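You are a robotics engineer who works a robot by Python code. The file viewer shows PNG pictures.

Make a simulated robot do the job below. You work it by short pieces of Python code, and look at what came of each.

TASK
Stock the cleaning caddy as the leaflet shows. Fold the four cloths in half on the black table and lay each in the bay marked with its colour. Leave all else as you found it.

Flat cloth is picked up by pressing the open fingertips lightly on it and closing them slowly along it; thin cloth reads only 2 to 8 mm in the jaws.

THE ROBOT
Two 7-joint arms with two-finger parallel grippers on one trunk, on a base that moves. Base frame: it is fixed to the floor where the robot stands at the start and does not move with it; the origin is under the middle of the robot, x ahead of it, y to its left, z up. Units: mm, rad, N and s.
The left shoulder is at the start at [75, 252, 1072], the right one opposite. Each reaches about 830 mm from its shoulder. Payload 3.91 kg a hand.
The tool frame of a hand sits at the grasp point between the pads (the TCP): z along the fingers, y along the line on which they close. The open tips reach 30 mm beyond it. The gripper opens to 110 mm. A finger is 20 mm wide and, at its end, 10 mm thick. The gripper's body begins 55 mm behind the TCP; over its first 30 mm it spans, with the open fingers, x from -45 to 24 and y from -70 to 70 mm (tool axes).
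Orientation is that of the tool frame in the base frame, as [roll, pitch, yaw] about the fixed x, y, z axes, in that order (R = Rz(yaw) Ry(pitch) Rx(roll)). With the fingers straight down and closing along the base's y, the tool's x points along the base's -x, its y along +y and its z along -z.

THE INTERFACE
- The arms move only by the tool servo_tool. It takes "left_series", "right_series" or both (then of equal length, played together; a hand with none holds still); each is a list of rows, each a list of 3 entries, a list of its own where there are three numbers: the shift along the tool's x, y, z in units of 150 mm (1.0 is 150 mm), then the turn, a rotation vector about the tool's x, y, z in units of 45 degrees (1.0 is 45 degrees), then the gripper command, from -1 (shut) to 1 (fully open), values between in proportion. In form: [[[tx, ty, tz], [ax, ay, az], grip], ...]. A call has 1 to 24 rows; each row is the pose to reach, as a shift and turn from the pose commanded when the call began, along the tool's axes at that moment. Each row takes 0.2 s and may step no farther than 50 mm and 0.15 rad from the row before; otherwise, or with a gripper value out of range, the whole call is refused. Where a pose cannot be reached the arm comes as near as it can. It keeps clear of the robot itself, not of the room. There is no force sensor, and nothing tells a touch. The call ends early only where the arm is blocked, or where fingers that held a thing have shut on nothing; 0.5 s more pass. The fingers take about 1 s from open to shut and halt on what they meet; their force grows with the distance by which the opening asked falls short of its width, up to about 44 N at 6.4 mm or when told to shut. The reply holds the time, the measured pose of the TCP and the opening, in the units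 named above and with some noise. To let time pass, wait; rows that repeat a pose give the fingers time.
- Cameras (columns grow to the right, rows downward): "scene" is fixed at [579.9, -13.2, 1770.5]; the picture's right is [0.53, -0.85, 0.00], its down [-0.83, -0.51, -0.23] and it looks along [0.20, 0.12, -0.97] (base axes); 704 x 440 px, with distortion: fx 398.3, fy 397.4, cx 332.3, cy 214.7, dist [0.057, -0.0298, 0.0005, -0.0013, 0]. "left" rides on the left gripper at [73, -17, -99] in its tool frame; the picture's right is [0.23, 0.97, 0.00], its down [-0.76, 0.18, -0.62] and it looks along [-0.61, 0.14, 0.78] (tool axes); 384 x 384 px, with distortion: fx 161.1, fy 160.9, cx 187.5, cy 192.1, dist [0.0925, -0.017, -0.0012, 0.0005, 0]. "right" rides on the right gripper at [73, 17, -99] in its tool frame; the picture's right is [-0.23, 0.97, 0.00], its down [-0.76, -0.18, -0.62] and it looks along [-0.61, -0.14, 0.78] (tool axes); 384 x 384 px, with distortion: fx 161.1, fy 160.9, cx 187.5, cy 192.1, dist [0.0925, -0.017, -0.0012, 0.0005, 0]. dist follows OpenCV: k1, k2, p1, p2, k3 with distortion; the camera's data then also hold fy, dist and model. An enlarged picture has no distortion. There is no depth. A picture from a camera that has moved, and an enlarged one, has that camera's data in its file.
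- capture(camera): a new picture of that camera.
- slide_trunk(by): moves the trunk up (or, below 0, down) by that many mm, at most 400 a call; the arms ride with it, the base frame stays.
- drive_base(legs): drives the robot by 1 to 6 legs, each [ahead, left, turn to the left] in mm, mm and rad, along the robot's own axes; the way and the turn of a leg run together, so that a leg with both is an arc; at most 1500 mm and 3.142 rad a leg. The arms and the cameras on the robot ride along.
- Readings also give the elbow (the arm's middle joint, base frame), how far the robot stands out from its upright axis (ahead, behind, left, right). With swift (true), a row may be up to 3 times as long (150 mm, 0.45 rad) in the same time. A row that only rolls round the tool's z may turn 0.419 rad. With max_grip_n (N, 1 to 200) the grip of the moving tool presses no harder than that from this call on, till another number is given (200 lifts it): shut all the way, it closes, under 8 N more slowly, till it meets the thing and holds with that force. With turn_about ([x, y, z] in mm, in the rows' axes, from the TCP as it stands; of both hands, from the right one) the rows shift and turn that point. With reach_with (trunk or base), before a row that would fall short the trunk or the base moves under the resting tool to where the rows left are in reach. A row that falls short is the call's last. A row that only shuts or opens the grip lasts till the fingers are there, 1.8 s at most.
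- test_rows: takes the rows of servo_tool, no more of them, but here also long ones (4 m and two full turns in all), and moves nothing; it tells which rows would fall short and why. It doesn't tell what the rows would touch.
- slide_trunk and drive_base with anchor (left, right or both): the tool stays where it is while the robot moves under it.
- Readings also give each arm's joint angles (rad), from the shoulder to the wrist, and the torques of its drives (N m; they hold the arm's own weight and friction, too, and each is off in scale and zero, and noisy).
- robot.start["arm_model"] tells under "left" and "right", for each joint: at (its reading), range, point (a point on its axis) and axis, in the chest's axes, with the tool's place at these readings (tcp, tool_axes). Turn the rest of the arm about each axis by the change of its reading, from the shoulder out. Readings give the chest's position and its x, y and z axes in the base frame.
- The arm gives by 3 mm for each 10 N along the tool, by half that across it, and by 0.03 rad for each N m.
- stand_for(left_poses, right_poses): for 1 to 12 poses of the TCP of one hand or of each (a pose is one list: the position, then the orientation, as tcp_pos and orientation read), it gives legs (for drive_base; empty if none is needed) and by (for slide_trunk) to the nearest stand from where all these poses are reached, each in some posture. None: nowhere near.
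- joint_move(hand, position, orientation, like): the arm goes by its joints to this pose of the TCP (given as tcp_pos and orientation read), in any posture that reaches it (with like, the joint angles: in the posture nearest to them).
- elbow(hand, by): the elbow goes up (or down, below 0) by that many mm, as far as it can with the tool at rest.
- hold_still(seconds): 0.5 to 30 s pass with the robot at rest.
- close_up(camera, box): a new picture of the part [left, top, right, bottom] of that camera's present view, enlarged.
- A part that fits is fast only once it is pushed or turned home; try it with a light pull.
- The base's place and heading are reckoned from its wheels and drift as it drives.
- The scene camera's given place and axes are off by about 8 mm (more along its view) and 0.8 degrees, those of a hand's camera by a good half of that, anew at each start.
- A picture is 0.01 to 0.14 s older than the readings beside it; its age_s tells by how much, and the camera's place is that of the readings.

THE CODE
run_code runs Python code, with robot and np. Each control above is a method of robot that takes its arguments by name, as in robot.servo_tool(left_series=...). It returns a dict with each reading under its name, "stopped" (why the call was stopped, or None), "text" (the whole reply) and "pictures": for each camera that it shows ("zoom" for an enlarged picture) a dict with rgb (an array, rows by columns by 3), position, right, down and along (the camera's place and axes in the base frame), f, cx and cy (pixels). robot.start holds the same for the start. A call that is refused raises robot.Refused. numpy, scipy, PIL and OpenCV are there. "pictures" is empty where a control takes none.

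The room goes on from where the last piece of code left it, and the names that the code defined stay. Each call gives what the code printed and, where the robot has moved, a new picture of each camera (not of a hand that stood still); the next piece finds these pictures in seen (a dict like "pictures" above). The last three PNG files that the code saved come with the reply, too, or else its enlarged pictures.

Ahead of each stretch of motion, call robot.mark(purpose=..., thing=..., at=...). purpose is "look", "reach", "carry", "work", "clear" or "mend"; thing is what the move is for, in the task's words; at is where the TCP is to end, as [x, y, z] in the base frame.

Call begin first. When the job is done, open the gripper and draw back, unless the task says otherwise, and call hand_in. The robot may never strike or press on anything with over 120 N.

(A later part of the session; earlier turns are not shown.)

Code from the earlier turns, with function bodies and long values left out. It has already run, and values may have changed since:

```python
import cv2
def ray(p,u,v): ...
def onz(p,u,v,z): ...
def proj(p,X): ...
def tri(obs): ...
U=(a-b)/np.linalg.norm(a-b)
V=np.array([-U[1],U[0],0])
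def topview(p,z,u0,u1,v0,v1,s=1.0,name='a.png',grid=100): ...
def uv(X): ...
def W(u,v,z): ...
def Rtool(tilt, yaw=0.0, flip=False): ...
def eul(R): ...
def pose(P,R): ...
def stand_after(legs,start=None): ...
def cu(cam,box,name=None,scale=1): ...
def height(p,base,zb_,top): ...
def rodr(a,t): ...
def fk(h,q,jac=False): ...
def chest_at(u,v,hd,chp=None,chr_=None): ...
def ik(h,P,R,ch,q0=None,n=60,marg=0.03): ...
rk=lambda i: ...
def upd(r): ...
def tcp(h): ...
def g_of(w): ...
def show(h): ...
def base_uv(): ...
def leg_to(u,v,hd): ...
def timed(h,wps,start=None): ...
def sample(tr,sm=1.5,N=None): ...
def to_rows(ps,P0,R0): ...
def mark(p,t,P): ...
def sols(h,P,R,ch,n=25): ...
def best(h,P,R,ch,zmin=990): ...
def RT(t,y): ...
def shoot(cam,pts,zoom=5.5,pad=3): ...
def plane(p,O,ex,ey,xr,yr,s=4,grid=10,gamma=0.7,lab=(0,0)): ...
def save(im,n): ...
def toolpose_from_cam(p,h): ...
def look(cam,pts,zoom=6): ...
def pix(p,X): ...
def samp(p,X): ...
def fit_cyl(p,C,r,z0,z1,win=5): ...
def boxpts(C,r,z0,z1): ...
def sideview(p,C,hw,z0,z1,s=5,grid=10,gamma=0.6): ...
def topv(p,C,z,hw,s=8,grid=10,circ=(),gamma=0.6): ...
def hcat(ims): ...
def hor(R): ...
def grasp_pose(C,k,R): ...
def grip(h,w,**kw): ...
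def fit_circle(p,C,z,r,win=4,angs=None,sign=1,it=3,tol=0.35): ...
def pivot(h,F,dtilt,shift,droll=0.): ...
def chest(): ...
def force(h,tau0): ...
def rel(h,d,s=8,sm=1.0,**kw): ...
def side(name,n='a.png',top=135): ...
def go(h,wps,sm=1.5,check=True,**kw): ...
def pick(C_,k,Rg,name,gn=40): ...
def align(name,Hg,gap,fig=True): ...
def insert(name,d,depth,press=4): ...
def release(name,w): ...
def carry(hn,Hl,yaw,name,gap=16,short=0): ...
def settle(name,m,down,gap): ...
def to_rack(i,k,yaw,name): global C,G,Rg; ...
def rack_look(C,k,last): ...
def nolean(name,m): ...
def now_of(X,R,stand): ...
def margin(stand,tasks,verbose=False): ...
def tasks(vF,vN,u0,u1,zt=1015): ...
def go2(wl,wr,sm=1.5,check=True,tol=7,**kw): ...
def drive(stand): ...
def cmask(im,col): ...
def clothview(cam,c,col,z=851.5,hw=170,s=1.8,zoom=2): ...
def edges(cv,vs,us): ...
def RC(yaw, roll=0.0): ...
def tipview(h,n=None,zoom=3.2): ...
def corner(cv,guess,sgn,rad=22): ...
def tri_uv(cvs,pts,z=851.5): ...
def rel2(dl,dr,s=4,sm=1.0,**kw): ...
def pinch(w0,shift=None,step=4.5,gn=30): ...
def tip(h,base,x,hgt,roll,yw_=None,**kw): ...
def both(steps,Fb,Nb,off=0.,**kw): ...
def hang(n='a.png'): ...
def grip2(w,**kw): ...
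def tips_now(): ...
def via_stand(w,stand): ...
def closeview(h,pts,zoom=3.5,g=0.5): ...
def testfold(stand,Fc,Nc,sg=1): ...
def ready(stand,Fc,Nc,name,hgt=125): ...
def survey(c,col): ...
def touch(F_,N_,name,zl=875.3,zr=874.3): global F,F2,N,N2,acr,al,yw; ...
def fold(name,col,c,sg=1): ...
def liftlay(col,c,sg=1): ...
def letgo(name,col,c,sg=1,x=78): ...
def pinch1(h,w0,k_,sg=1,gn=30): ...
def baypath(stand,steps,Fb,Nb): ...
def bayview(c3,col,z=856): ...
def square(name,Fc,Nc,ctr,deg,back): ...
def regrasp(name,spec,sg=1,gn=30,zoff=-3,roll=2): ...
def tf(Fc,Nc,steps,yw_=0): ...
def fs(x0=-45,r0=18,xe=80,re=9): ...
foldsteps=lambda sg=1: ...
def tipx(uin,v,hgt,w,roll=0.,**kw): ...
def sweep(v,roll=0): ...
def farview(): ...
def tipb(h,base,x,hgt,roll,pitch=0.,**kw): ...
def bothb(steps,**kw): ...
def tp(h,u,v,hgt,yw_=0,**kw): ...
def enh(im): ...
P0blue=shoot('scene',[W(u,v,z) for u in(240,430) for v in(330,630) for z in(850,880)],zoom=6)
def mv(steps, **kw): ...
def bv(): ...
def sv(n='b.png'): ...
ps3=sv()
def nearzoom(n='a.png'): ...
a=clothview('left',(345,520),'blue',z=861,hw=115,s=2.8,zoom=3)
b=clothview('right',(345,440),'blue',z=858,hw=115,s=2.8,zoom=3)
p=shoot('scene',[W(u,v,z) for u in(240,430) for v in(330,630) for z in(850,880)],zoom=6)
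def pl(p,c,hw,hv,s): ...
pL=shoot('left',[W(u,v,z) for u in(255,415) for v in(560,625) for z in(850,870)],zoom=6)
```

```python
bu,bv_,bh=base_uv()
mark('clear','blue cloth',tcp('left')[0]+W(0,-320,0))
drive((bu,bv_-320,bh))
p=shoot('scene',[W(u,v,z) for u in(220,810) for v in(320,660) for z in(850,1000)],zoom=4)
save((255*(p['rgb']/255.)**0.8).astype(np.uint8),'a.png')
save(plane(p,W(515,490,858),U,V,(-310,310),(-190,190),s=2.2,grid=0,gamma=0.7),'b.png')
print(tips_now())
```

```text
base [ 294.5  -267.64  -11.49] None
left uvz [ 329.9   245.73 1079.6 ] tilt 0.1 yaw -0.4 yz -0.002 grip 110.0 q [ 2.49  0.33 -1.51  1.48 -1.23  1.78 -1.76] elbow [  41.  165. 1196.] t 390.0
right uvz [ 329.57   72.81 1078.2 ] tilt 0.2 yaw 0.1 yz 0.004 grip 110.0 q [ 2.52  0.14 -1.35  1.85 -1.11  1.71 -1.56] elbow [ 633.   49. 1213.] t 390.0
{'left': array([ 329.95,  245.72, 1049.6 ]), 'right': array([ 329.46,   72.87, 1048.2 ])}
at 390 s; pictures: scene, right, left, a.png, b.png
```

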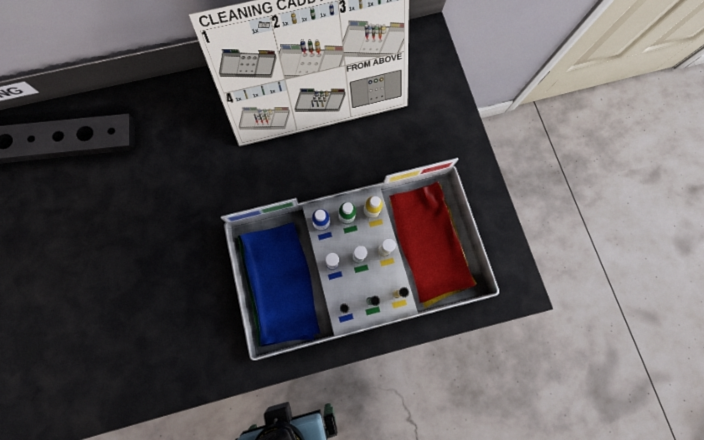

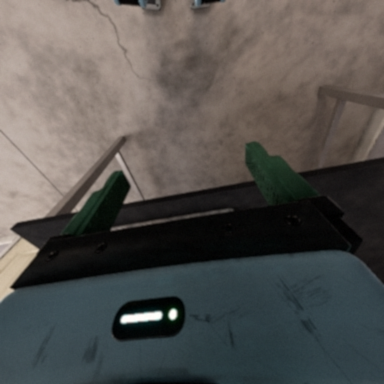

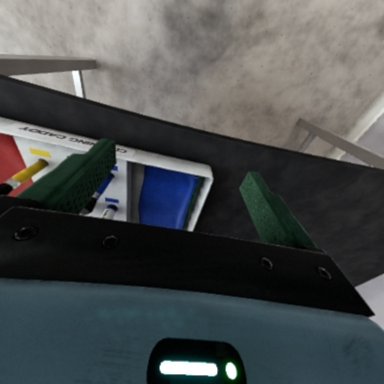

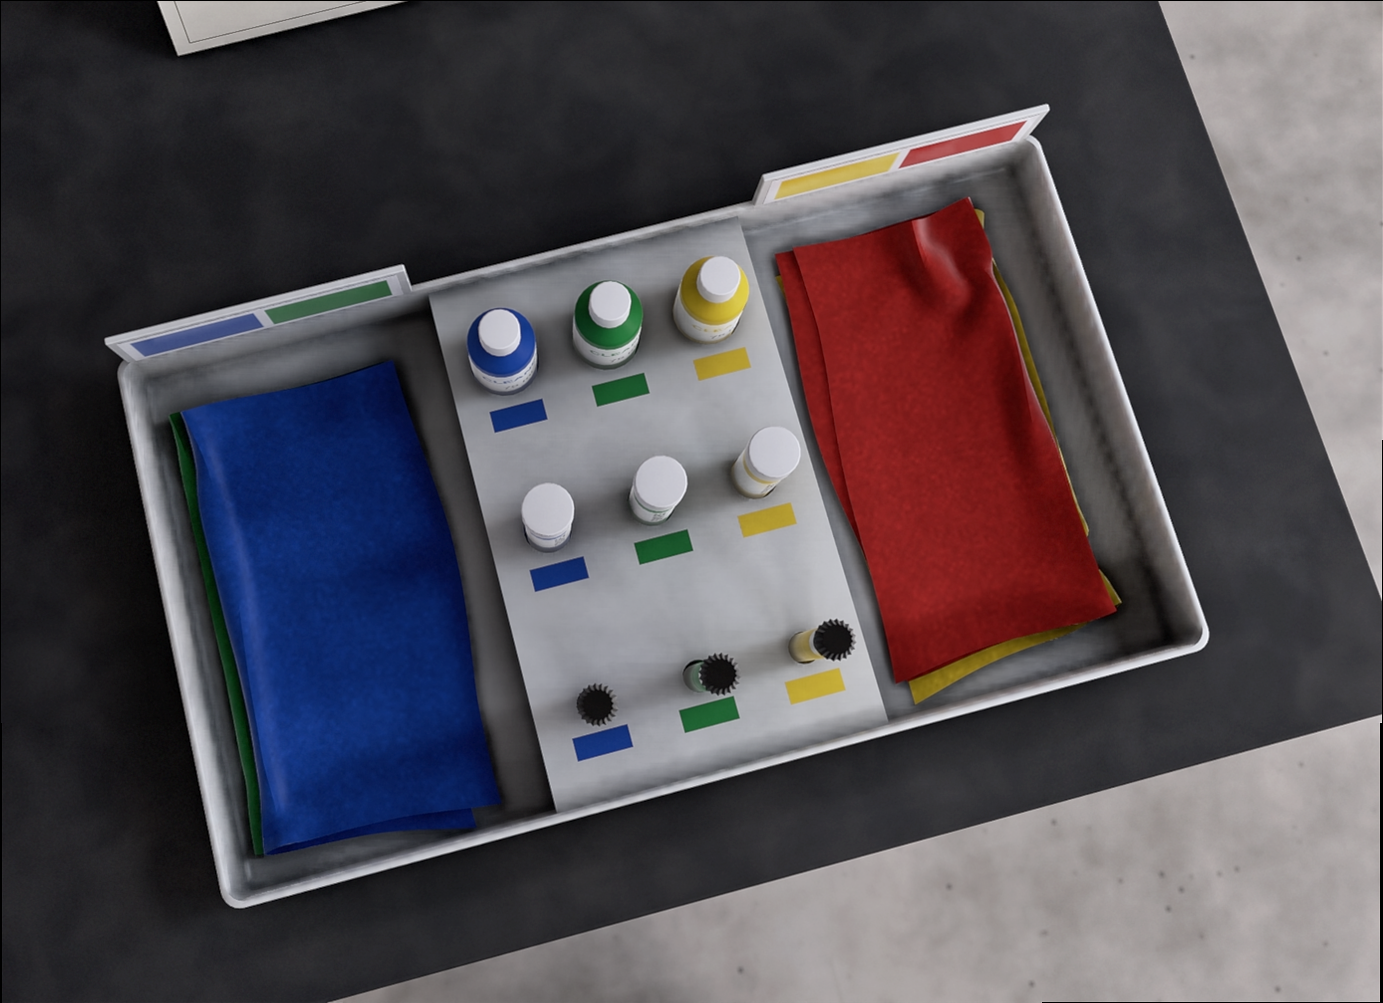

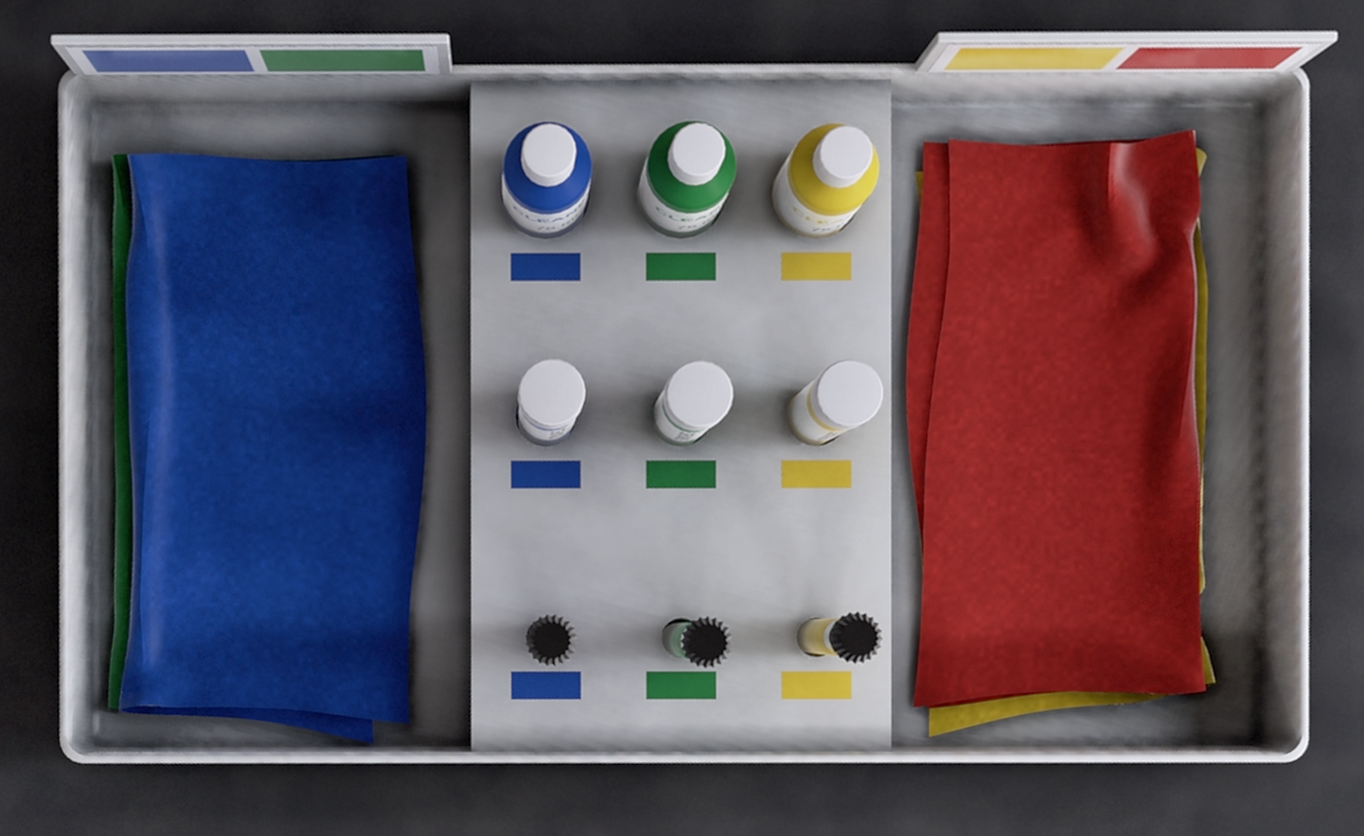

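Request:
hand_in()

```text
Handed in.
```

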